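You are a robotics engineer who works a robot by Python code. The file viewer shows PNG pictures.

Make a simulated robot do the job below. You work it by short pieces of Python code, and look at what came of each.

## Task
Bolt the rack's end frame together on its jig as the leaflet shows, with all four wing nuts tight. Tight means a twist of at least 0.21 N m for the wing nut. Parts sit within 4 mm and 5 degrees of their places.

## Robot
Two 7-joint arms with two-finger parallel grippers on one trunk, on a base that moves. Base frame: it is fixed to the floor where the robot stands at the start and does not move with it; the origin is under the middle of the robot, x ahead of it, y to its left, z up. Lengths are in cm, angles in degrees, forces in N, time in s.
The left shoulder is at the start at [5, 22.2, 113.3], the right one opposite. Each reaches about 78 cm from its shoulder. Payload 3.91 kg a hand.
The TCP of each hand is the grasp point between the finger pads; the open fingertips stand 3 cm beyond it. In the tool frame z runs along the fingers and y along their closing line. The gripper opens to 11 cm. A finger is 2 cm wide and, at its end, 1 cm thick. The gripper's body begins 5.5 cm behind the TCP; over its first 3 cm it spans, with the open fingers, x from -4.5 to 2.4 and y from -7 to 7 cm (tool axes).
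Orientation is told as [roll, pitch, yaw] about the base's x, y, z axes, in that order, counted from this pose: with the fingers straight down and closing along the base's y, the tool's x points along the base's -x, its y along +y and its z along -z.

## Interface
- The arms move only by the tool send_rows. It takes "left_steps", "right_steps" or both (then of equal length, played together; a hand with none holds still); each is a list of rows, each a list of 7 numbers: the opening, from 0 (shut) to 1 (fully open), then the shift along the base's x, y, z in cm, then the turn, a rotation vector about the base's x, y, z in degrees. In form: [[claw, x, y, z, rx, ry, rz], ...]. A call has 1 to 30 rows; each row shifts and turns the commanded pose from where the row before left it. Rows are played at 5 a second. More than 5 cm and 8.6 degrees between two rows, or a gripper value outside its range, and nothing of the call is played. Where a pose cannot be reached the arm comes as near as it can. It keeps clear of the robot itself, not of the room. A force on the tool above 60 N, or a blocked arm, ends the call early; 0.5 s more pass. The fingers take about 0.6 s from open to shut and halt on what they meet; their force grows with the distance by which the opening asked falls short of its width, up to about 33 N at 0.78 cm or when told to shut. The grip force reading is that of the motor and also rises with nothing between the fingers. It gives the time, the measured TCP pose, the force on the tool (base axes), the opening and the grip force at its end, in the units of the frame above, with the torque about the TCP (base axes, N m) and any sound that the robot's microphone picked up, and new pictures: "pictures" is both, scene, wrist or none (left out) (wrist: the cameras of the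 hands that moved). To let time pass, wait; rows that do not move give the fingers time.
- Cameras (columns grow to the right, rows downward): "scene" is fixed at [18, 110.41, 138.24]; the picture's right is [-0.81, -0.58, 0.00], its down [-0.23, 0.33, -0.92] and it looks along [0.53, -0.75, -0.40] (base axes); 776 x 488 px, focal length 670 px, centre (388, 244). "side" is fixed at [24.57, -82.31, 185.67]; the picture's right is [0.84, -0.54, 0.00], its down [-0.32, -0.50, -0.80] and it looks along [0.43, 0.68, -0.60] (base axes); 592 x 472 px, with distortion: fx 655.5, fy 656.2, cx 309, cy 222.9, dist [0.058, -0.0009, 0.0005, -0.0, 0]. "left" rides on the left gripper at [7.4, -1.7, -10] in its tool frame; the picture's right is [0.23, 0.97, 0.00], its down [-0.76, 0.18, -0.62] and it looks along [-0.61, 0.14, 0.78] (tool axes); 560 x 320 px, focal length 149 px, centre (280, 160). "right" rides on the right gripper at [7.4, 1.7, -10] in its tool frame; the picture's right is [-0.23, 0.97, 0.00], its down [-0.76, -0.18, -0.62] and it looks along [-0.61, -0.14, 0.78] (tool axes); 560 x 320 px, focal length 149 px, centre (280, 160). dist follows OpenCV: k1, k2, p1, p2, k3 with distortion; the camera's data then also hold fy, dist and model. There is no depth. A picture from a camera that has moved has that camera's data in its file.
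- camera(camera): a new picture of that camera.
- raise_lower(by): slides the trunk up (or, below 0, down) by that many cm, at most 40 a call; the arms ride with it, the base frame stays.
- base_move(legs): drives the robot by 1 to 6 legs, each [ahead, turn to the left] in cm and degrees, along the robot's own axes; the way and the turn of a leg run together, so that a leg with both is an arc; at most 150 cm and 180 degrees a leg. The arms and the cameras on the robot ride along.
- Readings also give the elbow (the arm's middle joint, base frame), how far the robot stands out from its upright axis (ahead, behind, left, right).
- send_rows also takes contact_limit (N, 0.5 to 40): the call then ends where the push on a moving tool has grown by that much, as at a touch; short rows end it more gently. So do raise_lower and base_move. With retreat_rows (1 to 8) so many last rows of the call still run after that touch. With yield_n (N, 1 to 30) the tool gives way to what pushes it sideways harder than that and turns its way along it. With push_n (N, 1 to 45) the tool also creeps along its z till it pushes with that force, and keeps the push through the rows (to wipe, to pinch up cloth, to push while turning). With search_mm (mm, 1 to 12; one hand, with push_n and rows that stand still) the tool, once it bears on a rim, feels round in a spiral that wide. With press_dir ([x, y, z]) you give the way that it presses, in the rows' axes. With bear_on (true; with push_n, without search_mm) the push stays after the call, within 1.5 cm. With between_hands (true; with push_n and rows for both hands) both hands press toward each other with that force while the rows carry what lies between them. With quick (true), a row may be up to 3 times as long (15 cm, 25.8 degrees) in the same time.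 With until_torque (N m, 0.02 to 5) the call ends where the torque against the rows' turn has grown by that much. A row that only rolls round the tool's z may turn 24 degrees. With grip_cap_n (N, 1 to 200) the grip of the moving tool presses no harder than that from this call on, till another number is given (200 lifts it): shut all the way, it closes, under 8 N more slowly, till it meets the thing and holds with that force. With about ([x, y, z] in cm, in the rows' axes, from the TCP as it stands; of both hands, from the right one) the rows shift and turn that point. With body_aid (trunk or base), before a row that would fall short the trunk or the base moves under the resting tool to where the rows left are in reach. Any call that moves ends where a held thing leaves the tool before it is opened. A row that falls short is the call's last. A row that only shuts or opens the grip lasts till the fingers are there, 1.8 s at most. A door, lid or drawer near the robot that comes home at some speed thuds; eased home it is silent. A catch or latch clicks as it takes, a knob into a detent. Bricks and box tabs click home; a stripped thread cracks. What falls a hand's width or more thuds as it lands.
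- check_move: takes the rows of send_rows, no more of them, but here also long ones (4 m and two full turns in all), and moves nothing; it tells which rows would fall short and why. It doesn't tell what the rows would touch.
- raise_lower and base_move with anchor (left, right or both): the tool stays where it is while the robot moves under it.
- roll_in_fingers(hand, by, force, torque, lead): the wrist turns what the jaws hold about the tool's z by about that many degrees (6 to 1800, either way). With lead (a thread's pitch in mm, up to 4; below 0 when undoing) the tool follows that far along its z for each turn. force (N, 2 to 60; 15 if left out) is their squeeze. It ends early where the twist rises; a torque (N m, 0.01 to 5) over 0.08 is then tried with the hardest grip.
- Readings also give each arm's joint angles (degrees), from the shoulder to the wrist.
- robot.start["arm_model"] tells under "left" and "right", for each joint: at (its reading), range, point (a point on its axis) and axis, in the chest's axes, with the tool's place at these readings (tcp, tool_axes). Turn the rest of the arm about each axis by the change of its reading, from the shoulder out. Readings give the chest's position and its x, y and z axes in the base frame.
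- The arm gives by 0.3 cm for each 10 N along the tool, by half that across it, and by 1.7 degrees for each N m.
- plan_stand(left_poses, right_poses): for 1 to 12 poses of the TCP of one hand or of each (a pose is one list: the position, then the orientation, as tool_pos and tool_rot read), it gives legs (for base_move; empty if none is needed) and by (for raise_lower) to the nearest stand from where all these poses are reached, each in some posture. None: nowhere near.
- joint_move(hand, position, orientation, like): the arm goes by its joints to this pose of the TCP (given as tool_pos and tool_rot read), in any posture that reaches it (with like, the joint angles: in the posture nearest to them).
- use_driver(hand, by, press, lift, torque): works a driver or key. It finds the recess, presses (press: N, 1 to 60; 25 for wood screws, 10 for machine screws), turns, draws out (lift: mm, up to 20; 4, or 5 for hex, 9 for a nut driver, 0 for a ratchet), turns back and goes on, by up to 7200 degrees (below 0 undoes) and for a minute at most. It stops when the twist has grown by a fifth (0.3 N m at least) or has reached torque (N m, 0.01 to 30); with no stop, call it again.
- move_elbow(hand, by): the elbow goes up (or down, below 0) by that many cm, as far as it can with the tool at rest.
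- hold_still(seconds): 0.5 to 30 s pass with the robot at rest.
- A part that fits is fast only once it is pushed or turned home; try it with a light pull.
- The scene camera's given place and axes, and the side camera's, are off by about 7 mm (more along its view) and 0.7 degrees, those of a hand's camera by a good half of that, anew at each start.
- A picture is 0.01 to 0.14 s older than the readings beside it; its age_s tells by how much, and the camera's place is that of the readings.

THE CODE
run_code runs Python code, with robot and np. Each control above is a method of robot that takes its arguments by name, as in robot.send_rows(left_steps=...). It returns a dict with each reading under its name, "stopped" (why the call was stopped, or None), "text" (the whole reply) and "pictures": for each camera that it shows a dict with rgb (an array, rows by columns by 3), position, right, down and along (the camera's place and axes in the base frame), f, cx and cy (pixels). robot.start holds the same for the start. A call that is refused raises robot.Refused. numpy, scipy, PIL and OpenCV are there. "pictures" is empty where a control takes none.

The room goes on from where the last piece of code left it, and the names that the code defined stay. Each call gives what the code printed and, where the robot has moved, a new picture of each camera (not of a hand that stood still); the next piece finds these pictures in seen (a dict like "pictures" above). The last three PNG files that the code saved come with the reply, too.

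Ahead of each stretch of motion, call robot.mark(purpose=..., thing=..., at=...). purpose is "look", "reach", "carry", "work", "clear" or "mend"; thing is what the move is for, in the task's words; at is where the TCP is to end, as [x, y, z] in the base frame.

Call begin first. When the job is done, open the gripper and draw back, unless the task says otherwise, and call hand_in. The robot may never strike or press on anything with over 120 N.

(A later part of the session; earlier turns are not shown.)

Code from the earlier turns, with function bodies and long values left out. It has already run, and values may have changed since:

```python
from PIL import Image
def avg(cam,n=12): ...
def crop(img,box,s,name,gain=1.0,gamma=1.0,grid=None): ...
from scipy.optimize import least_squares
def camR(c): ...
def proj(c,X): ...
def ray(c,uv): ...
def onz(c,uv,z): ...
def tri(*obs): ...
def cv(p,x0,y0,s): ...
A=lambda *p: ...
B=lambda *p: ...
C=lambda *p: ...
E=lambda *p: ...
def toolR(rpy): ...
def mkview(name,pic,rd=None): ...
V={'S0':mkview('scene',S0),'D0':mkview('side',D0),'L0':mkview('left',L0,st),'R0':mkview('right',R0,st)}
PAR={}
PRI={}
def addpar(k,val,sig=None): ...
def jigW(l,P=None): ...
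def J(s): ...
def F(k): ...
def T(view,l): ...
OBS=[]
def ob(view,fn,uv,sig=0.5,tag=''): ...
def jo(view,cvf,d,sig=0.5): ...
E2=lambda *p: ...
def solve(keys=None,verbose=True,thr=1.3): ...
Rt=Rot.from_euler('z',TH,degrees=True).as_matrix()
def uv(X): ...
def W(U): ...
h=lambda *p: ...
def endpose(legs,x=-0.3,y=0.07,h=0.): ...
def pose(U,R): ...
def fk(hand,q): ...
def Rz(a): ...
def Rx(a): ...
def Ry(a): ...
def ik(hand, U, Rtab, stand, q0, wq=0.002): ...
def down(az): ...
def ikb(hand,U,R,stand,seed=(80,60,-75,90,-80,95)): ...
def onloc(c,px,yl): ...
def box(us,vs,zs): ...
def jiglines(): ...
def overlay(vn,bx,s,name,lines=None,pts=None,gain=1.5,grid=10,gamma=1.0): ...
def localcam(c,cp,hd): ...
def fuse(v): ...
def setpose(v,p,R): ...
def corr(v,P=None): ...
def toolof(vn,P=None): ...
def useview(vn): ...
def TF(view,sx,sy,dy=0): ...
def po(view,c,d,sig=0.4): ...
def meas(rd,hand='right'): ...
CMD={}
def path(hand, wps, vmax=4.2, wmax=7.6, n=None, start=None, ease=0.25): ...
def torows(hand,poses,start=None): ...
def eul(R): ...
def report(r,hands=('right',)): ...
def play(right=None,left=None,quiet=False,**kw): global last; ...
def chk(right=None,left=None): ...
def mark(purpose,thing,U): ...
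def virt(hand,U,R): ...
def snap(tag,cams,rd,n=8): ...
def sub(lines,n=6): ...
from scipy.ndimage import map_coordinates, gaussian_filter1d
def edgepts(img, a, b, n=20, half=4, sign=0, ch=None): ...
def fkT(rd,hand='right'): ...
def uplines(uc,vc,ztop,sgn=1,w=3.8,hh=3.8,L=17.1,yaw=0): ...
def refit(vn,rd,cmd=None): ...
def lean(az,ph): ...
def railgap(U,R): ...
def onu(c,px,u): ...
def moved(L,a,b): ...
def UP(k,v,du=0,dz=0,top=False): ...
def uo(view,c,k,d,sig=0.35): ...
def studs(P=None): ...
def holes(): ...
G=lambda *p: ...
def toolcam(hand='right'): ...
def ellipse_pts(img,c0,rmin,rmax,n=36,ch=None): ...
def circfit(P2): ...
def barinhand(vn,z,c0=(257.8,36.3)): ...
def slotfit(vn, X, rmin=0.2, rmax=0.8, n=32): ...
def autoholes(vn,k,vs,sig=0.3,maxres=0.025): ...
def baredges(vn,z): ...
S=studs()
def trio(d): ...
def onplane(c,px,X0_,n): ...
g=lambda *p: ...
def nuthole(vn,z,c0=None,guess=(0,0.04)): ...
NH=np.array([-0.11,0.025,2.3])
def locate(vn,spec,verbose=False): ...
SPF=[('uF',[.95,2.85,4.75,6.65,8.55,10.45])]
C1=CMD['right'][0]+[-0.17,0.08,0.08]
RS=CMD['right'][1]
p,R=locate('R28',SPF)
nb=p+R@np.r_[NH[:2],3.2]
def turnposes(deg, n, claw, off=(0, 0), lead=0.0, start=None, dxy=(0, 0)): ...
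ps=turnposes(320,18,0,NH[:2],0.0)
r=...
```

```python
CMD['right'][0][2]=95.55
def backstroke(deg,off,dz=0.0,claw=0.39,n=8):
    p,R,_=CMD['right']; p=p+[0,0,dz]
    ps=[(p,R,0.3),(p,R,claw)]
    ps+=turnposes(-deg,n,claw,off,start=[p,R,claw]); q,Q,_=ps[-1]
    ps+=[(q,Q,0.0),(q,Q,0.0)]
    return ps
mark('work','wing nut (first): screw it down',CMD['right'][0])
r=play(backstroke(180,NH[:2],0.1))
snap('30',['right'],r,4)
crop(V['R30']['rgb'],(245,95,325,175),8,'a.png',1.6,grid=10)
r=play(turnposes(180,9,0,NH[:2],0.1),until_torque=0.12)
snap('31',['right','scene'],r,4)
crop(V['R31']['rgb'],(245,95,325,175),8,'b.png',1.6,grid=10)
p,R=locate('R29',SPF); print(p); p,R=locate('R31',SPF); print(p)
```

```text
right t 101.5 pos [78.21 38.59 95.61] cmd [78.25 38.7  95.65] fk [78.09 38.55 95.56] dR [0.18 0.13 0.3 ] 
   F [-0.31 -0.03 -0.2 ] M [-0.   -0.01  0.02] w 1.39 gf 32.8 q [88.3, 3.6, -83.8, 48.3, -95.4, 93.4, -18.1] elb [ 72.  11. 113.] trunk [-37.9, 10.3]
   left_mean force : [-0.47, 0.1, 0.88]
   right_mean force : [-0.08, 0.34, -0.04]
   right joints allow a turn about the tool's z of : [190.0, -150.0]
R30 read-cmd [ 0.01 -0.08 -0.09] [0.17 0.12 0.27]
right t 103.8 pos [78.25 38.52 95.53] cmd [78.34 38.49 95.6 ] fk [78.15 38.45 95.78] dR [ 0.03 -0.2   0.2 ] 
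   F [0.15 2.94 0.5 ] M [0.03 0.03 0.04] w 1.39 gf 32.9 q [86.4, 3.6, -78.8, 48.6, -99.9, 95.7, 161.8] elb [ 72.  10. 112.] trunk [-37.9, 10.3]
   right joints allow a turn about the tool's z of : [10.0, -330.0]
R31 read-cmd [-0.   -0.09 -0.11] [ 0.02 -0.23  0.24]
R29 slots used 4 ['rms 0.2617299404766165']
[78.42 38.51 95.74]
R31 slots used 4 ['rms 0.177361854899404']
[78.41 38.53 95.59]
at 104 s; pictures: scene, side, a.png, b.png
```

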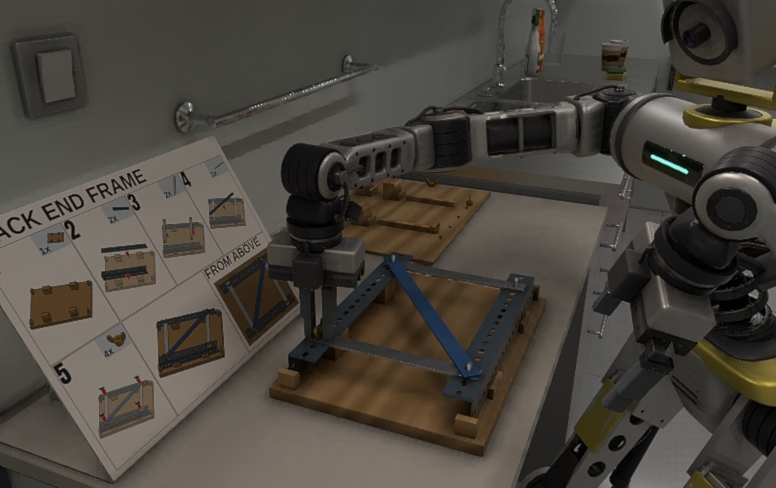

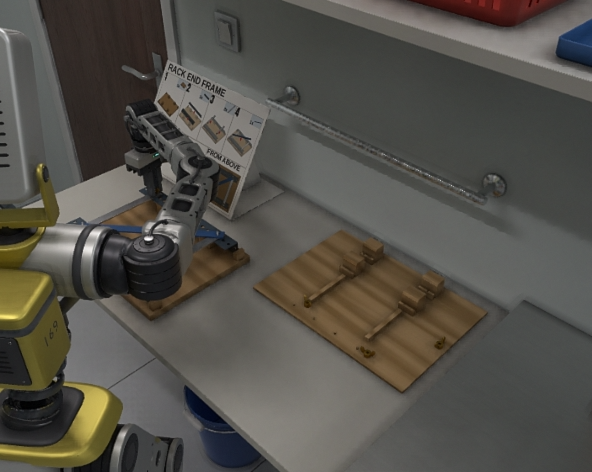

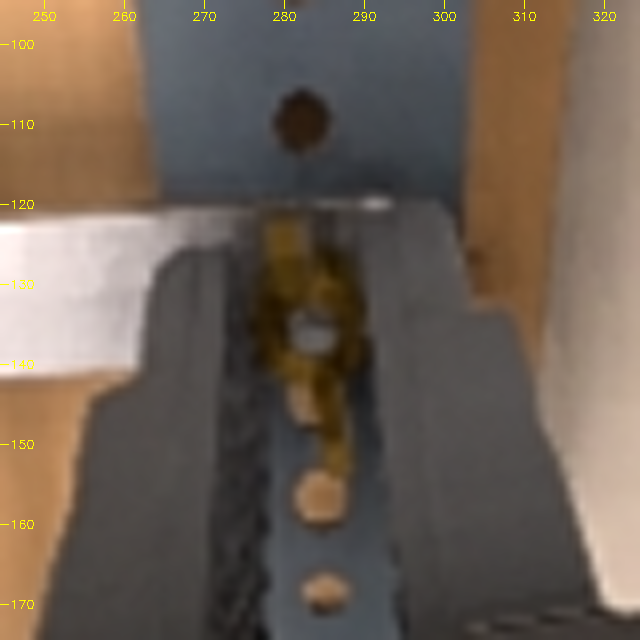

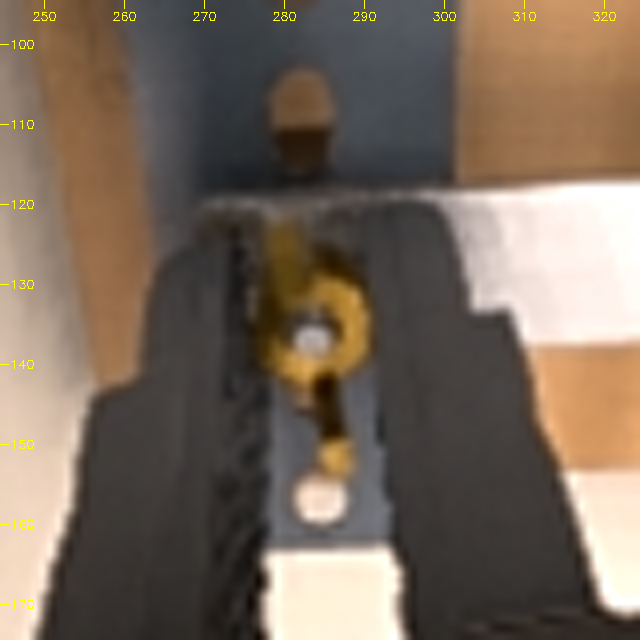

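```python
OFF=np.array([-0.08,0.02]); CMD['right'][0]+=0
def brief(r,tag=''):
    p,R=meas(r); print(tag,'t',r['t'],'p',p,'F',uv(r['right_wrist_force']),'Mz',r['right_moment'][2],'w',r['right_grip_width'],'j7',r['right_joint angles'][6],'stop',r['stopped'],{k:r[k] for k in r if 'sound' in k or 'hear' in k})
for i in range(4):
    r=play(backstroke(180,OFF),quiet=True); brief(r,'back')
    if r['stopped']: break
    r=play(turnposes(180,9,0,OFF,0.1),until_torque=0.12,quiet=True); brief(r,'turn')
    if r['stopped']: break
print(r['text'][-900:])
snap('32',['right','scene'],r,4)
crop(V['R32']['rgb'],(245,95,325,175),8,'a.png',1.6,grid=10)
crop(V['S32']['rgb'],(285,285,355,365),10,'b.png',1.8)
```

```text
back t 107.1 p [78.27 38.71 95.47] F [-0.19 -0.37 -0.2 ] Mz 0.01 w 1.39 j7 -18.5 stop None {}
turn t 109.3 p [78.3  38.47 95.55] F [-1.4  -3.89  2.7 ] Mz 0.05 w 1.39 j7 161.8 stop None {}
back t 113.1 p [78.32 38.55 95.33] F [ 0.04  0.2  -0.1 ] Mz -0.02 w 1.39 j7 -18.7 stop None {}
turn t 115.3 p [78.4  38.57 95.29] F [-0.44  2.56  0.4 ] Mz 0.03 w 1.39 j7 161.7 stop None {}
back t 118.9 p [78.17 38.44 95.34] F [-0.32  0.38 -0.4 ] Mz 0.0 w 1.39 j7 -18.0 stop None {}
turn t 121.9 p [78.42 38.53 95.27] F [-0.63  0.86  0.3 ] Mz -0.04 w 1.39 j7 150.0 stop stopped in row 9 (right hand): the torque grew by the amount asked; the commanded pose is now the measured one {}
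, -0.3]
left_moment: [0.0, -0.01, -0.02]
left_grip_width: 11.0
left_grip_force: 0.1
left_joint angles: [88.9, 84.0, -69.4, 135.0, -68.9, 78.9, -147.8]
left_elbow: [-4.63, 53.85, 113.88]
right_tool_pos: [67.93, 54.95, 95.27]
right_tool_rot: [-0.1, -0.1, 124.4]
right_wrist_force: [-0.8, 0.7, 0.3]
right_moment: [0.01, 0.0, -0.04]
right_grip_width: 1.39
right_grip_force: 33.1
right_joint angles: [87.0, 3.6, -80.2, 48.4, -98.7, 95.0, 150.0]
right_elbow: [68.12, 26.08, 111.83]
right joints allow a turn about the tool's z of: [20.0, -320.0]
trunk travel left (down, up): [-37.4, 10.8]
robot x, y, heading: [28.87, 13.24, 50.3]
stands out: [62.9, 29.3, 58.0, 29.3]
chest position: [28.86, 13.45, 113.25]
chest axes: [[0.6388, 0.7694, 0.0], [-0.7694, 0.6388, -0.0001], [-0.0001, 0.0001, 1.0]]
stopped in row 9 (right hand): the torque grew by the amount asked; the commanded pose is now the measured one
R32 read-cmd [-0.06 -0.07 -0.04] [-0.04 -0.02  0.04]
at 122 s; pictures: scene, right, side, a.png, b.png
```

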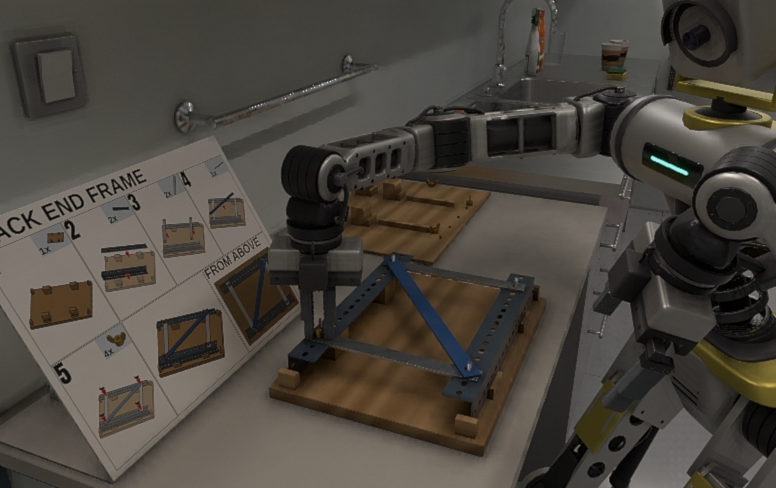

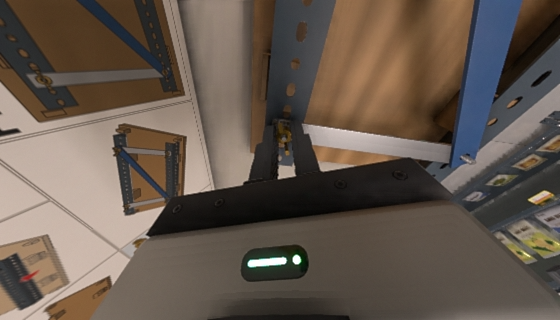

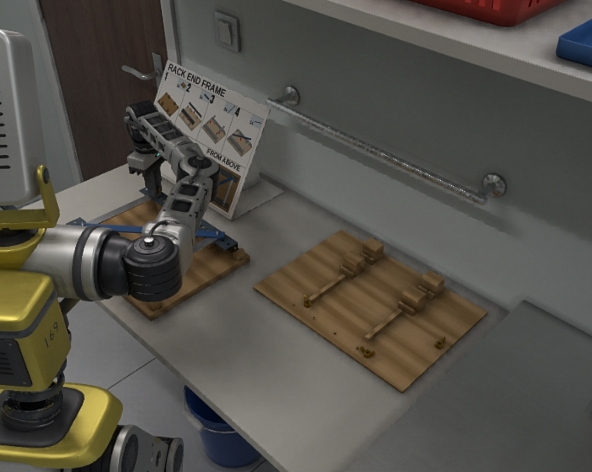

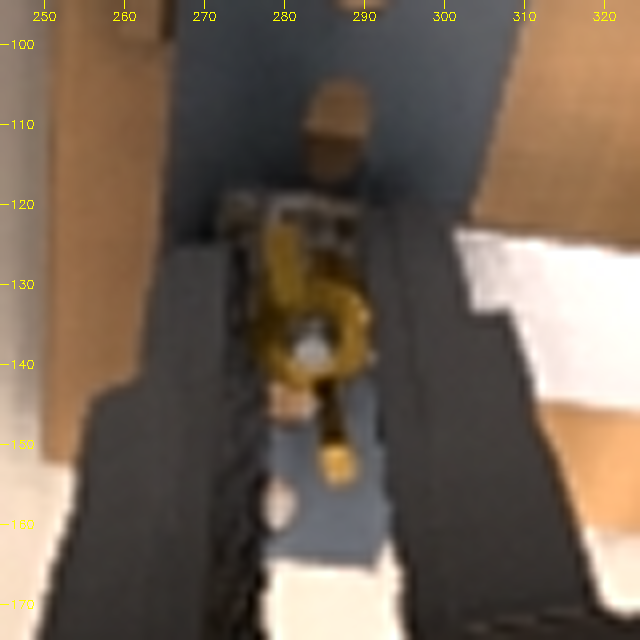

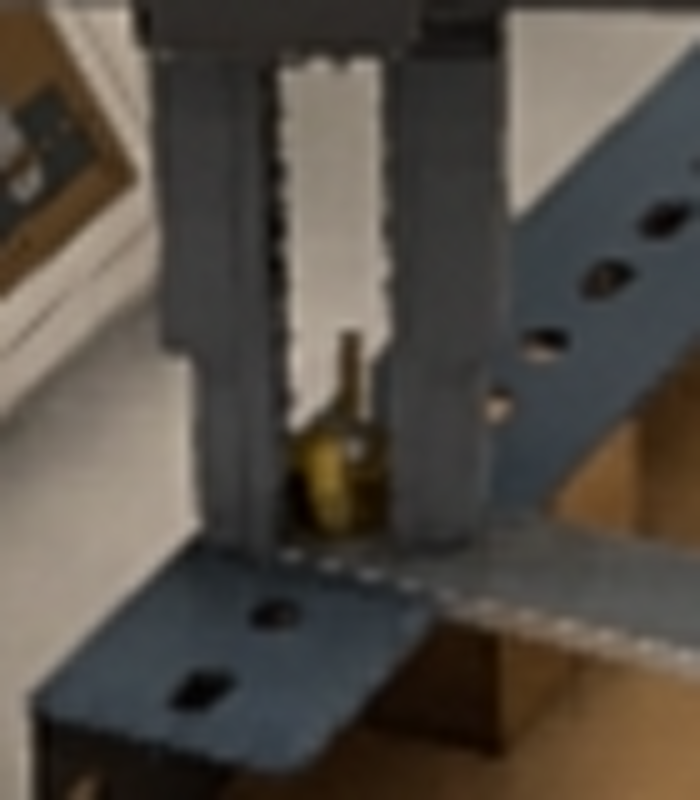

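```python
def shift(a,b,c,h=7):
    A_=a.mean(2).astype(np.float32);B_=b.mean(2).astype(np.float32); x,y=int(round(c[0])),int(round(c[1]))
    ys,xs=np.mgrid[y-h:y+h+1,x-h:x+h+1]; t=A_[ys,xs]; t=(t-t.mean())/t.std()
    def f(d):
        q=map_coordinates(B_,[ys+d[1],xs+d[0]],order=3); return ((q-q.mean())/q.std()-t).ravel()
    return least_squares(f,[0.01,0.01],diff_step=None,x_scale=1,jac=lambda d:np.c_[(f(d+[.05,0])-f(d-[.05,0]))/.1,(f(d+[0,.05])-f(d-[0,.05]))/.1]).x
REF={'jigNL':(483,447),'jigFL':(272,388),'stopFL':(287,380),'stopNL':(466,426),'uF+end':(302,355),'uF mid':(360,298),'uF-end':(402,256),'uN+end':(455,390),'uN mid':(493,329),'uN-end':(524,276),'blue':(472,370)}
def compare(a,b):
    print({k:shift(V[a]['rgb'],V[b]['rgb'],c).round(2).tolist() for k,c in REF.items()})
for k in ('S26','S29','S31','S32'): compare('S23',k)
cS=corr(V['S0']); X=UP('uF',16.15)(PAR); print([(proj(cS,X+W(d))-proj(cS,X))[0] for d in np.eye(3)*0.1])
a=crop(V['S23']['rgb'],(265,240,425,400),5,None,1.8);b=crop(V['S32']['rgb'],(265,240,425,400),5,None,1.8)
Image.fromarray(np.hstack([a,b])).save('a.png')
```

```text
{'jigNL': [0.02, 0.0], 'jigFL': [0.01, 0.12], 'stopFL': [0.03, 0.01], 'stopNL': [0.03, 0.01], 'uF+end': [-0.12, 0.05], 'uF mid': [0.05, -0.02], 'uF-end': [0.15, 0.02], 'uN+end': [0.01, 0.01], 'uN mid': [-0.03, -0.01], 'uN-end': [-0.16, -0.03], 'blue': [0.02, 0.01]}
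{'jigNL': [0.03, 0.08], 'jigFL': [-0.0, 0.17], 'stopFL': [-0.05, -0.03], 'stopNL': [0.33, 0.11], 'uF+end': [0.75, 0.29], 'uF mid': [0.28, 0.06], 'uF-end': [0.1, -0.02], 'uN+end': [-0.02, 0.01], 'uN mid': [-0.01, -0.01], 'uN-end': [-0.18, -0.04], 'blue': [0.02, 0.01]}
{'jigNL': [0.05, 0.0], 'jigFL': [-0.01, 0.1], 'stopFL': [0.03, -0.0], 'stopNL': [0.11, 0.0], 'uF+end': [0.57, -0.37], 'uF mid': [0.49, -0.32], 'uF-end': [0.55, -0.19], 'uN+end': [-0.0, 0.02], 'uN mid': [0.01, -0.02], 'uN-end': [-0.17, -0.04], 'blue': [0.02, -0.07]}
{'jigNL': [0.01, 0.0], 'jigFL': [0.01, 0.1], 'stopFL': [-0.04, -0.04], 'stopNL': [-0.06, -0.02], 'uF+end': [0.27, -0.5], 'uF mid': [0.44, -0.34], 'uF-end': [0.56, -0.19], 'uN+end': [-0.08, 0.08], 'uN mid': [0.03, -0.02], 'uN-end': [-0.14, -0.03], 'blue': [0.03, -0.12]}
[array([-0.7 , -0.17]), array([-0.39,  0.41]), array([-0.03, -0.68])]
at 122 s; pictures: a.png
```

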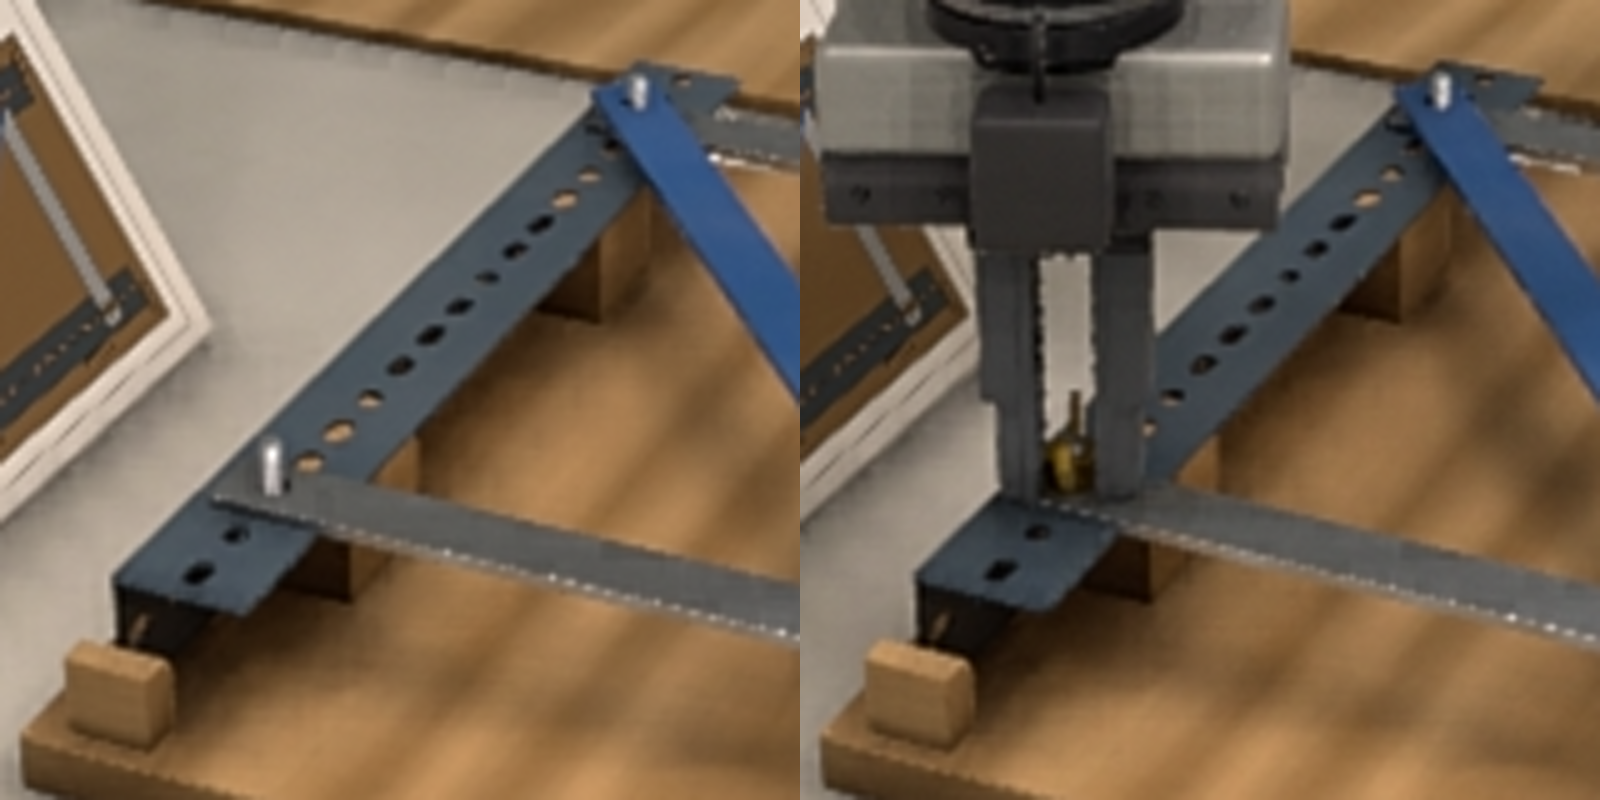

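```python
mark('work','wing nut (first): tighten',CMD['right'][0])
def moments(n=6):
    out=[]
    for i in range(n):
        q=robot.camera(camera='right'); out.append(q.get('right_moment',[np.nan]*3)[2] if q.get('right_moment') else np.nan)
    return out
for i in range(4):
    r=play(turnposes(5,2,0,OFF,0.1),until_torque=0.4,quiet=True); brief(r,'tight')
    if r['stopped'] or abs(r['right_moment'][2])>0.3: break
print(moments(3))
snap('33',['right','scene'],r,4); compare('S23','S33')
a=crop(V['R32']['rgb'],(255,105,315,165),10,None,1.8);b=crop(V['R33']['rgb'],(255,105,315,165),10,None,1.8)
Image.fromarray(np.hstack([a,b])).save('a.png')
```

```text
tight t 122.5 p [78.42 38.53 95.27] F [-1.37  0.31 -0.6 ] Mz 0.01 w 1.39 j7 154.7 stop None {}
tight t 123.2 p [78.42 38.53 95.27] F [ 0.19  2.62 -0.2 ] Mz 0.11 w 1.39 j7 159.6 stop None {}
tight t 123.8 p [78.42 38.53 95.27] F [ 0.56 -0.23  0.  ] Mz 0.1 w 1.39 j7 164.7 stop None {}
tight t 124.5 p [78.42 38.53 95.27] F [-0.98 -0.7  -0.1 ] Mz 0.01 w 1.39 j7 169.6 stop None {}
[nan, nan, nan]
R33 read-cmd [-0.01 -0.07 -0.02] [-0.11  0.02  0.28]
{'jigNL': [-0.06, 0.02], 'jigFL': [-0.03, 0.1], 'stopFL': [-0.07, -0.06], 'stopNL': [0.23, 0.09], 'uF+end': [0.26, -0.52], 'uF mid': [0.45, -0.31], 'uF-end': [0.7, -0.18], 'uN+end': [-0.1, 0.09], 'uN mid': [-0.01, -0.02], 'uN-end': [-0.15, -0.04], 'blue': [0.03, -0.04]}
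at 124 s; pictures: scene, right, side, a.png
```

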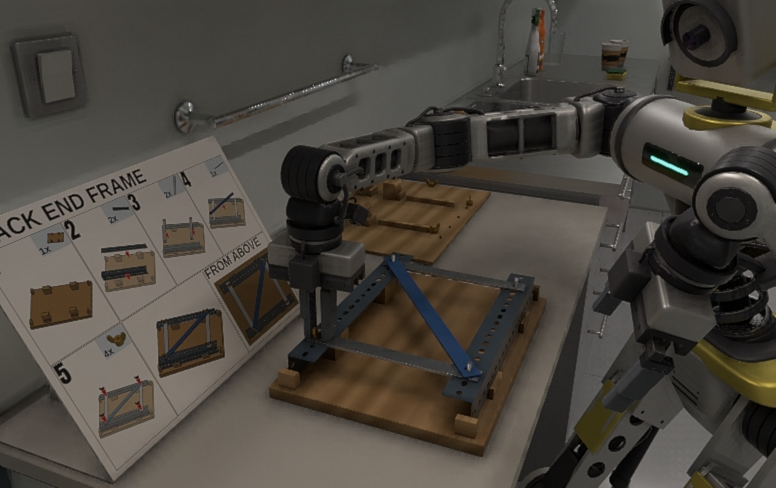

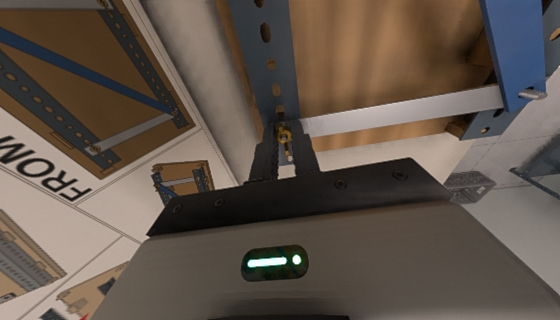

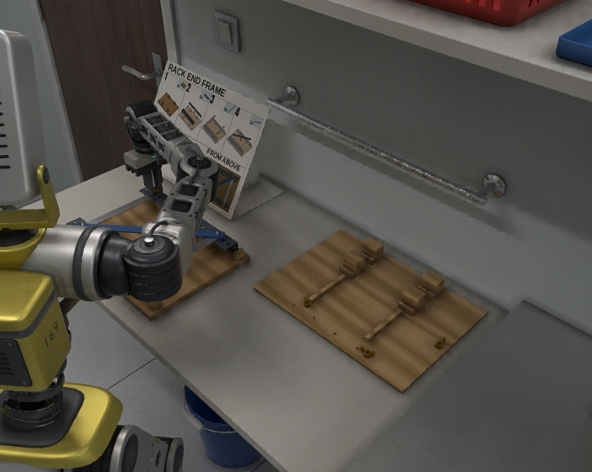

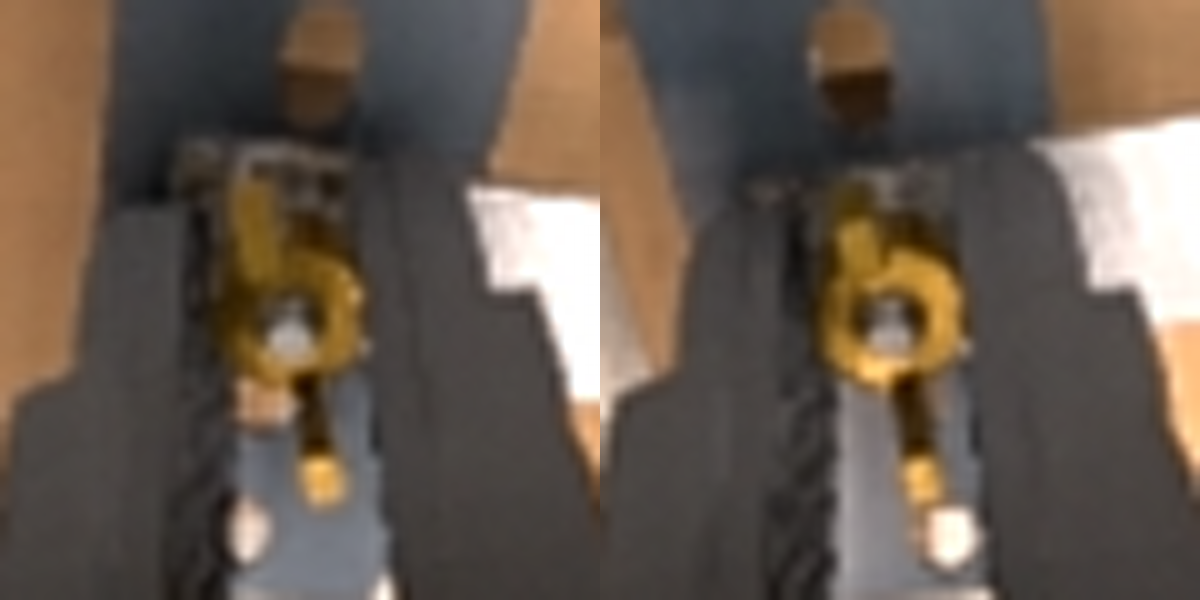

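```python
r=play(backstroke(180,OFF,0.1),quiet=True); brief(r,'back'); j0=r['right_joint angles'][6]
r=play(turnposes(150,25,0,OFF,0.05),until_torque=0.32,quiet=True); brief(r,'tight'); print(r['right_joint angles'][6]-j0, r['text'][-300:])
snap('34',['right','scene'],r,4); compare('S23','S34')
a=crop(V['R33']['rgb'],(255,105,315,165),10,None,1.8);b=crop(V['R34']['rgb'],(255,105,315,165),10,None,1.8)
Image.fromarray(np.hstack([a,b])).save('a.png')
```

```text
back t 127.5 p [78.32 38.71 95.37] F [-1.06  0.75 -0.4 ] Mz 0.0 w 1.39 j7 -10.7 stop None {}
tight t 132.9 p [78.43 38.42 95.31] F [ 0.44 -1.23 -0.3 ] Mz 0.03 w 1.39 j7 140.2 stop None {}
150.89999999999998  allow a turn about the tool's z of: [30.0, -310.0]
trunk travel left (down, up): [-37.4, 10.8]
robot x, y, heading: [28.87, 13.24, 50.3]
stands out: [62.6, 29.3, 58.0, 29.3]
chest position: [28.88, 13.44, 113.26]
chest axes: [[0.6387, 0.7695, 0.0], [-0.7695, 0.6387, 0.0001], [0.0001, -0.0001, 1.0]]
R34 read-cmd [-0.04 -0.2  -0.09] [ 0.06 -0.05  0.1 ]
{'jigNL': [-0.04, 0.01], 'jigFL': [0.0, 0.17], 'stopFL': [0.02, -0.05], 'stopNL': [0.28, 0.08], 'uF+end': [0.3, -0.13], 'uF mid': [0.28, -0.08], 'uF-end': [0.33, -0.09], 'uN+end': [-0.08, 0.1], 'uN mid': [0.02, 0.0], 'uN-end': [-0.16, -0.04], 'blue': [0.01, -0.04]}
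at 133 s; pictures: scene, right, side, a.png
```

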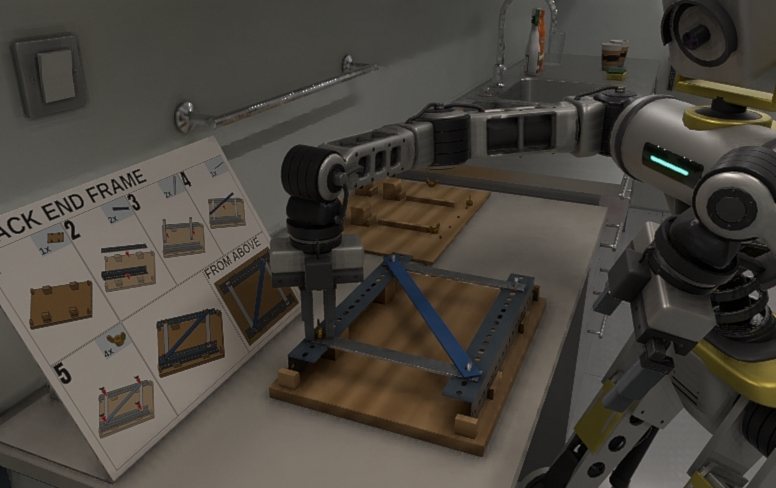

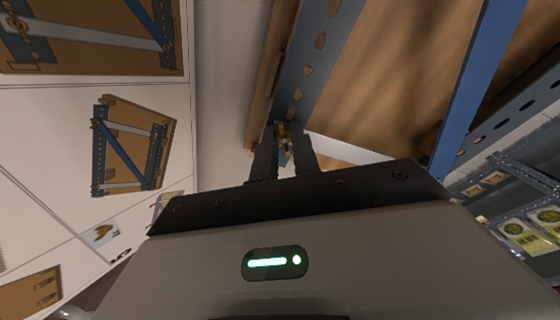

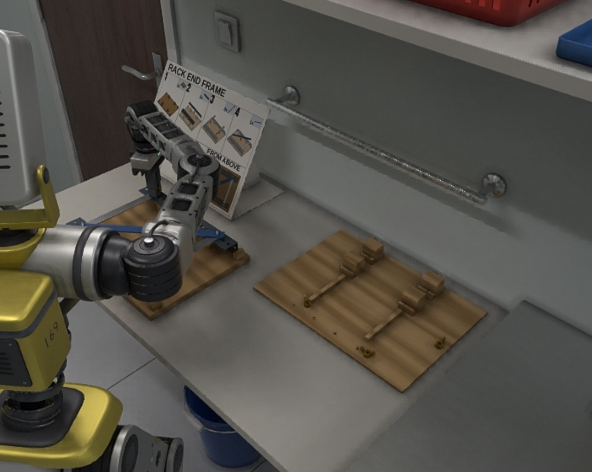

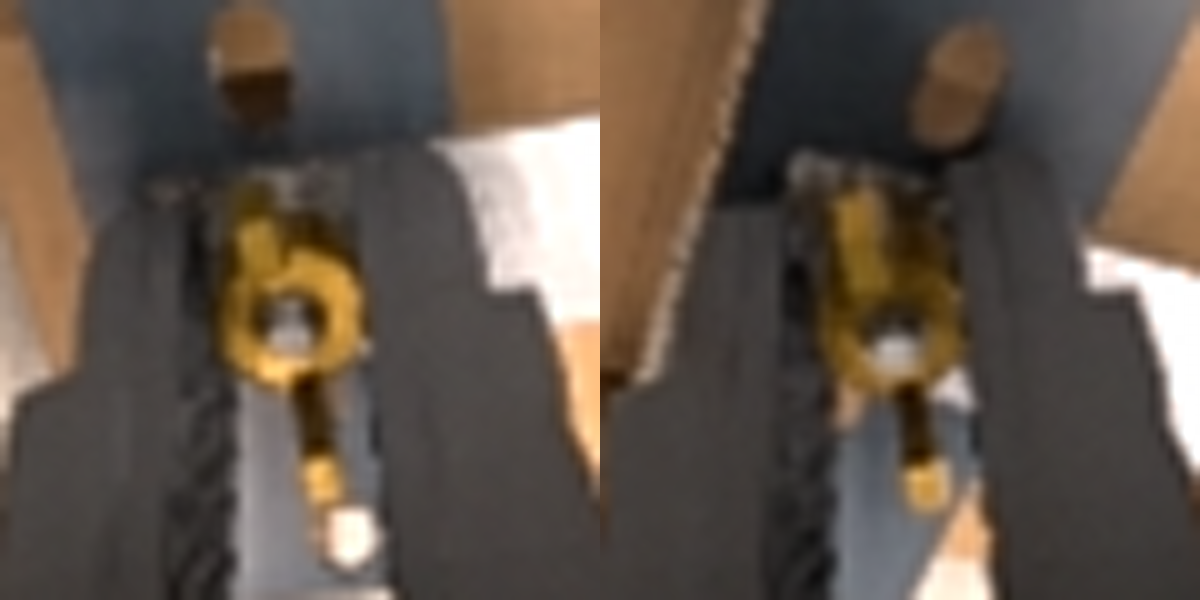

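```python
snap('34',['right','scene','left'],r,16)
cS=corr(V['S0']); Sx=S['FL']+[-0.02,-0.04,0]
def rings(c0,zs,rad):
    L=[]
    for z in zs:
        a=np.linspace(0,2*np.pi,17); q=np.c_[c0[0]+rad*np.cos(a),c0[1]+rad*np.sin(a),np.full(17,z)]; L+=[[q[i],q[i+1]] for i in range(16)]
    return W(np.array(L))
ims=[overlay(k,(303,312,338,350),12,None,rings(Sx,[92.2,93.12],0.71) if k=='S34' else None,None,gain=2.6,grid=10) for k in ('S29','S31','S32','S34')]
ims2=[crop(V[k]['rgb'],(267,118,302,156),12,None,2.0,grid=10) for k in ('R29','R31','R32','R34')]
Image.fromarray(np.vstack([np.hstack(ims),np.hstack(ims2)])).save('a.png')
for k in ('R32','R33','R34'):
    p,R=locate(k,SPF); print(p)
```

```text
R34 read-cmd [-0.04 -0.2  -0.09] [ 0.06 -0.05  0.1 ]
L34 read-cmd [ 0.06 -0.    0.13] [ 0.19  0.12 -0.14]
R32 slots used 4 ['rms 0.08040428874575536']
[78.41 38.53 95.29]
R33 slots used 4 ['rms 0.39613523693206454']
[78.49 38.52 95.37]
R34 slots used 4 ['rms 0.30355987589300126']
[78.51 38.39 95.29]
at 133 s; pictures: a.png
```

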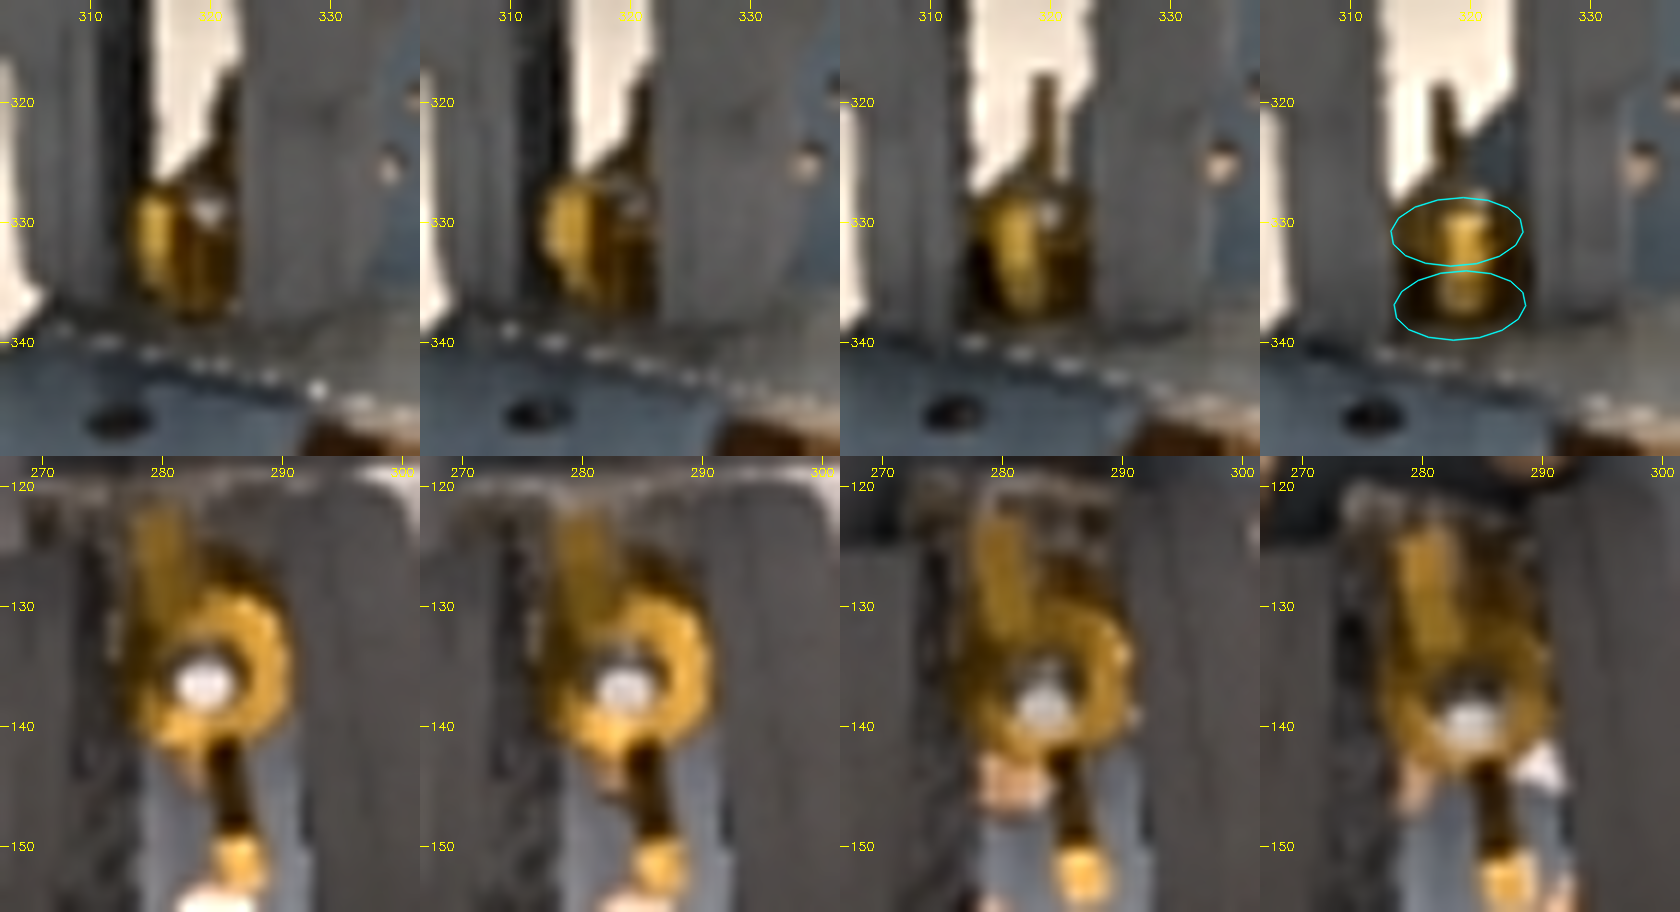

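```python
r=play(backstroke(180,OFF,0.03),quiet=True); brief(r,'back'); j0=r['right_joint angles'][6]
r=play(turnposes(200,25,0,OFF,0.05),until_torque=0.3,quiet=True); brief(r,'tight'); print(r['right_joint angles'][6]-j0, r['text'][-200:])
snap('35',['right','scene'],r,8); compare('S23','S35')
a=crop(V['R35']['rgb'],(255,105,315,165),10,None,1.8);b=overlay('S35',(295,305,345,355),12,None,rings(Sx,[92.2,93.12],0.71),None,gain=2.6)
Image.fromarray(np.hstack([a,b])).save('a.png')
```

```text
back t 136.2 p [78.31 38.58 95.5 ] F [ 0.95 -0.32 -0.2 ] Mz 0.06 w 1.39 j7 -39.8 stop None {}
tight t 141.6 p [78.43 38.63 95.38] F [-1.32  2.76 -0.5 ] Mz 0.07 w 1.39 j7 160.2 stop None {}
200.0  y, heading: [28.87, 13.24, 50.3]
stands out: [62.9, 29.3, 58.0, 29.3]
chest position: [28.8, 13.54, 113.28]
chest axes: [[0.6387, 0.7695, -0.0002], [-0.7695, 0.6387, -0.0003], [-0.0001, 0.0003, 1.0]]
R35 read-cmd [-0.02  0.   -0.02] [ 0.16 -0.13 -0.21]
{'jigNL': [0.01, -0.0], 'jigFL': [-0.01, 0.08], 'stopFL': [-0.05, -0.05], 'stopNL': [-0.07, -0.02], 'uF+end': [-0.21, -0.09], 'uF mid': [0.13, -0.04], 'uF-end': [0.46, 0.0], 'uN+end': [-0.11, 0.08], 'uN mid': [-0.02, 0.0], 'uN-end': [-0.19, -0.04], 'blue': [0.01, 0.05]}
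at 142 s; pictures: scene, right, side, a.png
```

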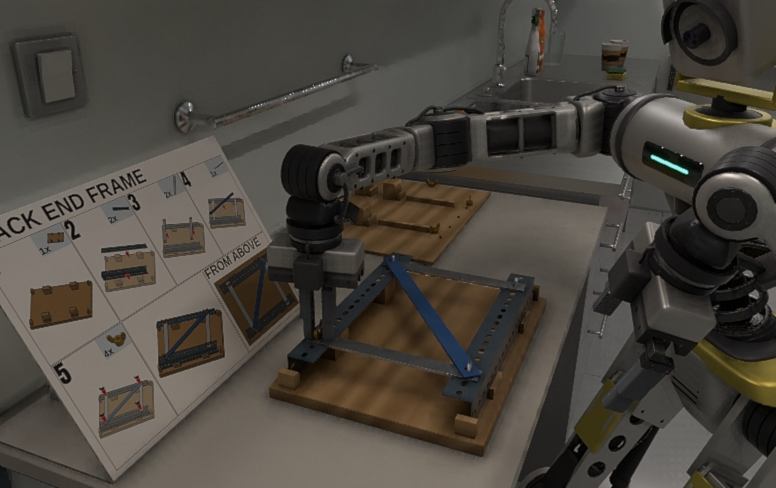

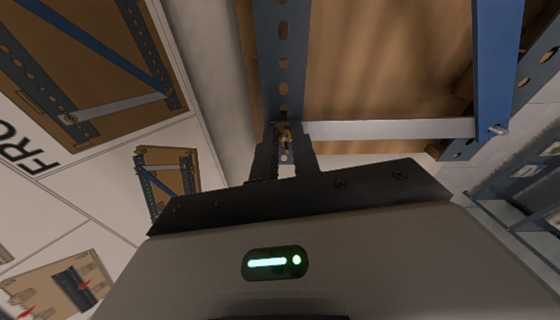

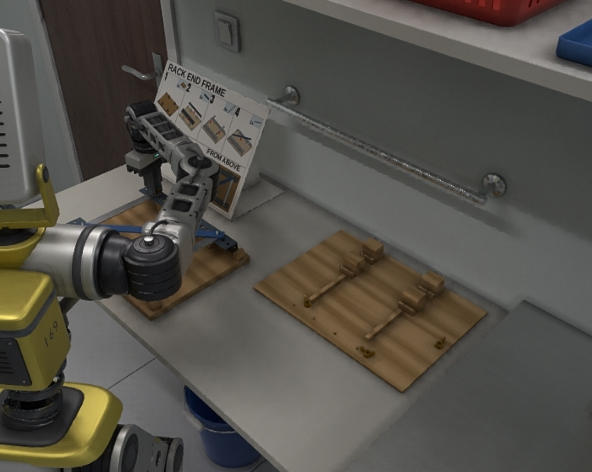

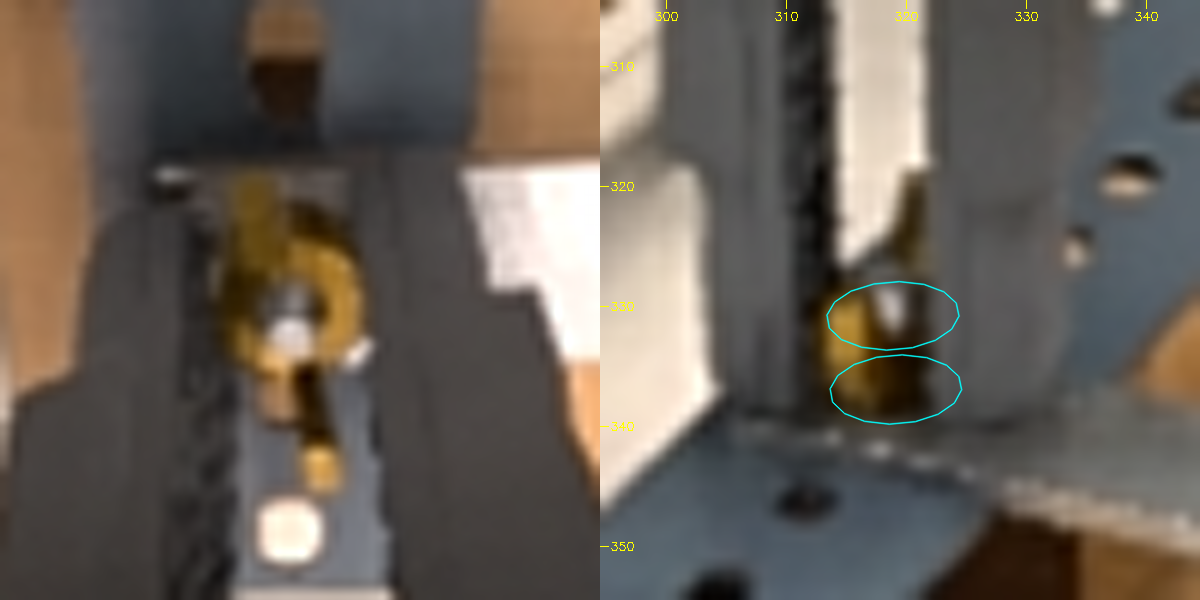

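```python
r=play(backstroke(180,OFF,0.03),quiet=True); brief(r,'back'); j0=r['right_joint angles'][6]
r=play(turnposes(180,30,0,OFF,0.05),until_torque=0.3,quiet=True); brief(r,'tight'); print(r['right_joint angles'][6]-j0, r['text'][-200:])
snap('36',['right','scene'],r,8); compare('S23','S36')
a=crop(V['R36']['rgb'],(255,105,315,165),10,None,1.8);b=overlay('S36',(295,305,345,355),12,None,rings(Sx,[92.2,93.12],0.71),None,gain=2.6)
Image.fromarray(np.hstack([a,b])).save('a.png')
```

```text
back t 144.9 p [78.42 38.68 95.42] F [0.79 0.33 0.4 ] Mz 0.0 w 1.39 j7 -20.4 stop None {}
tight t 152.0 p [78.52 38.36 95.44] F [ 0.14 -0.75 -0.1 ] Mz -0.07 w 1.29 j7 154.5 stop stopped in row 30 (right hand): the torque grew by the amount asked; the commanded pose is now the measured one {}
174.9 49, 113.03]
chest axes: [[0.6387, 0.7694, 0.0], [-0.7694, 0.6387, 0.0], [0.0, 0.0, 1.0]]
stopped in row 30 (right hand): the torque grew by the amount asked; the commanded pose is now the measured one
R36 read-cmd [-0.01 -0.02 -0.04] [-0.06 -0.01 -0.05]
{'jigNL': [-0.08, 0.01], 'jigFL': [-0.04, 0.13], 'stopFL': [-0.01, -0.05], 'stopNL': [0.27, 0.09], 'uF+end': [-0.26, -0.06], 'uF mid': [0.14, -0.02], 'uF-end': [0.44, 0.03], 'uN+end': [-0.13, 0.1], 'uN mid': [-0.09, 0.0], 'uN-end': [-0.17, 0.01], 'blue': [0.04, 0.08]}
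at 152 s; pictures: scene, right, side, a.png
```

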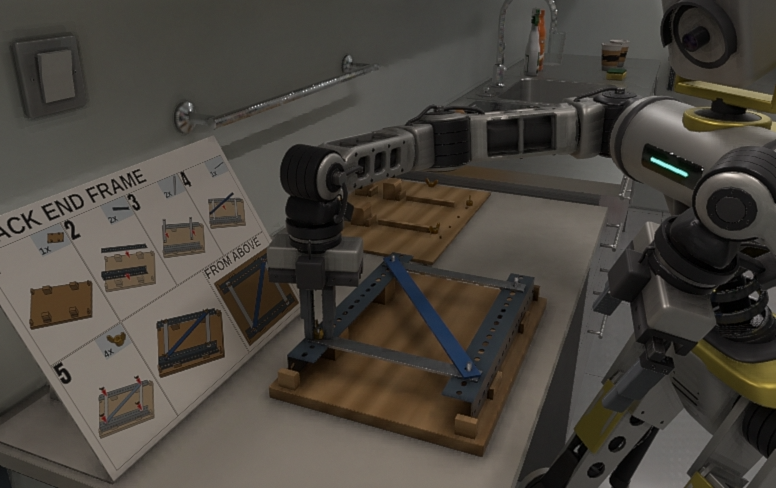

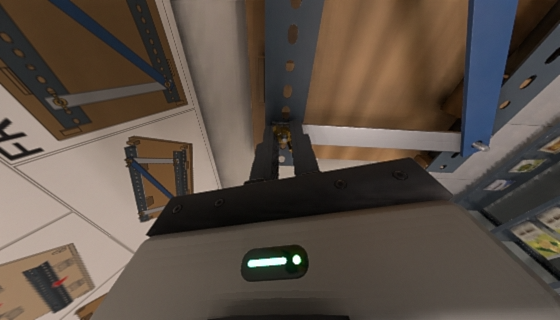

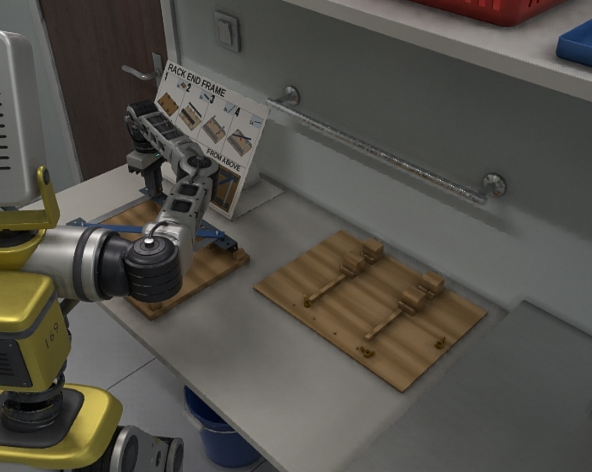

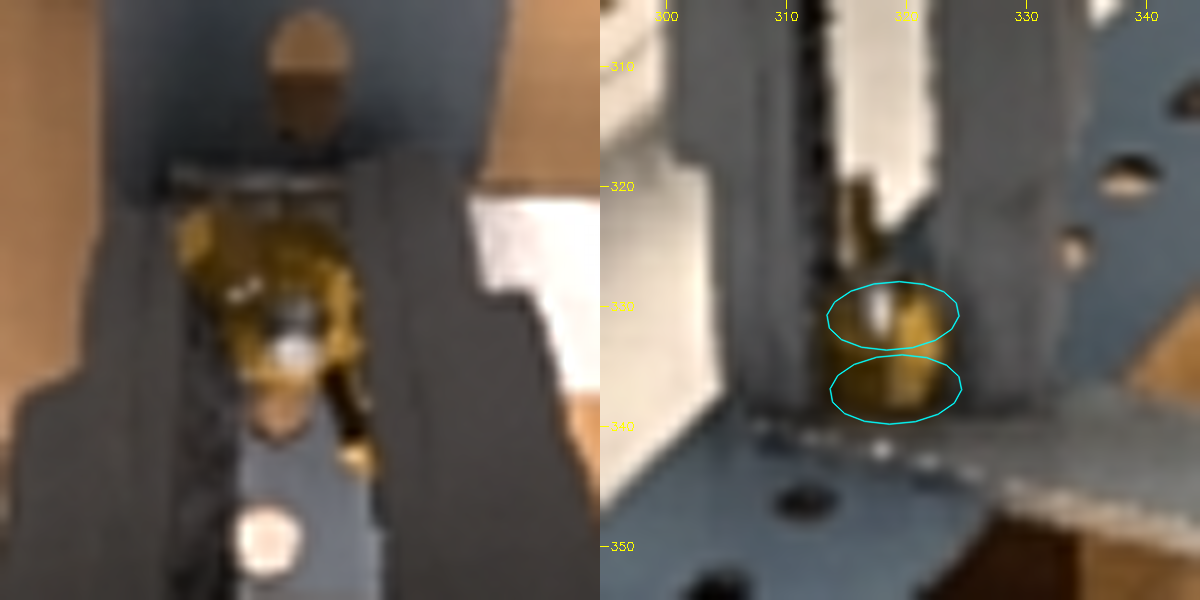

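```python
j0=r['right_joint angles'][6]
r=play(turnposes(15,10,0,(-0.15,0.02),0.0),until_torque=0.3,quiet=True); brief(r,'tight'); print(r['right_joint angles'][6]-j0)
snap('37',['right','scene'],r,8); compare('S23','S37')
a=crop(V['R37']['rgb'],(255,105,315,165),10,None,1.8);b=overlay('S37',(295,305,345,355),12,None,None,None,gain=2.6)
Image.fromarray(np.hstack([a,b])).save('a.png')
```

```text
tight t 152.9 p [78.52 38.37 95.44] F [ 0.05 -0.22  1.  ] Mz -0.03 w 1.29 j7 155.9 stop stopped in row 3 (right hand): the torque grew by the amount asked; the commanded pose is now the measured one {}
1.4000000000000057
R37 read-cmd [-0.03 -0.01  0.02] [-0.    0.01  0.09]
{'jigNL': [-0.01, 0.01], 'jigFL': [-0.04, 0.13], 'stopFL': [-0.06, -0.07], 'stopNL': [0.18, 0.08], 'uF+end': [-0.27, -0.06], 'uF mid': [0.13, -0.02], 'uF-end': [0.46, 0.03], 'uN+end': [-0.12, 0.09], 'uN mid': [-0.09, 0.0], 'uN-end': [-0.17, 0.01], 'blue': [0.04, 0.08]}
at 153 s; pictures: scene, side, a.png
```

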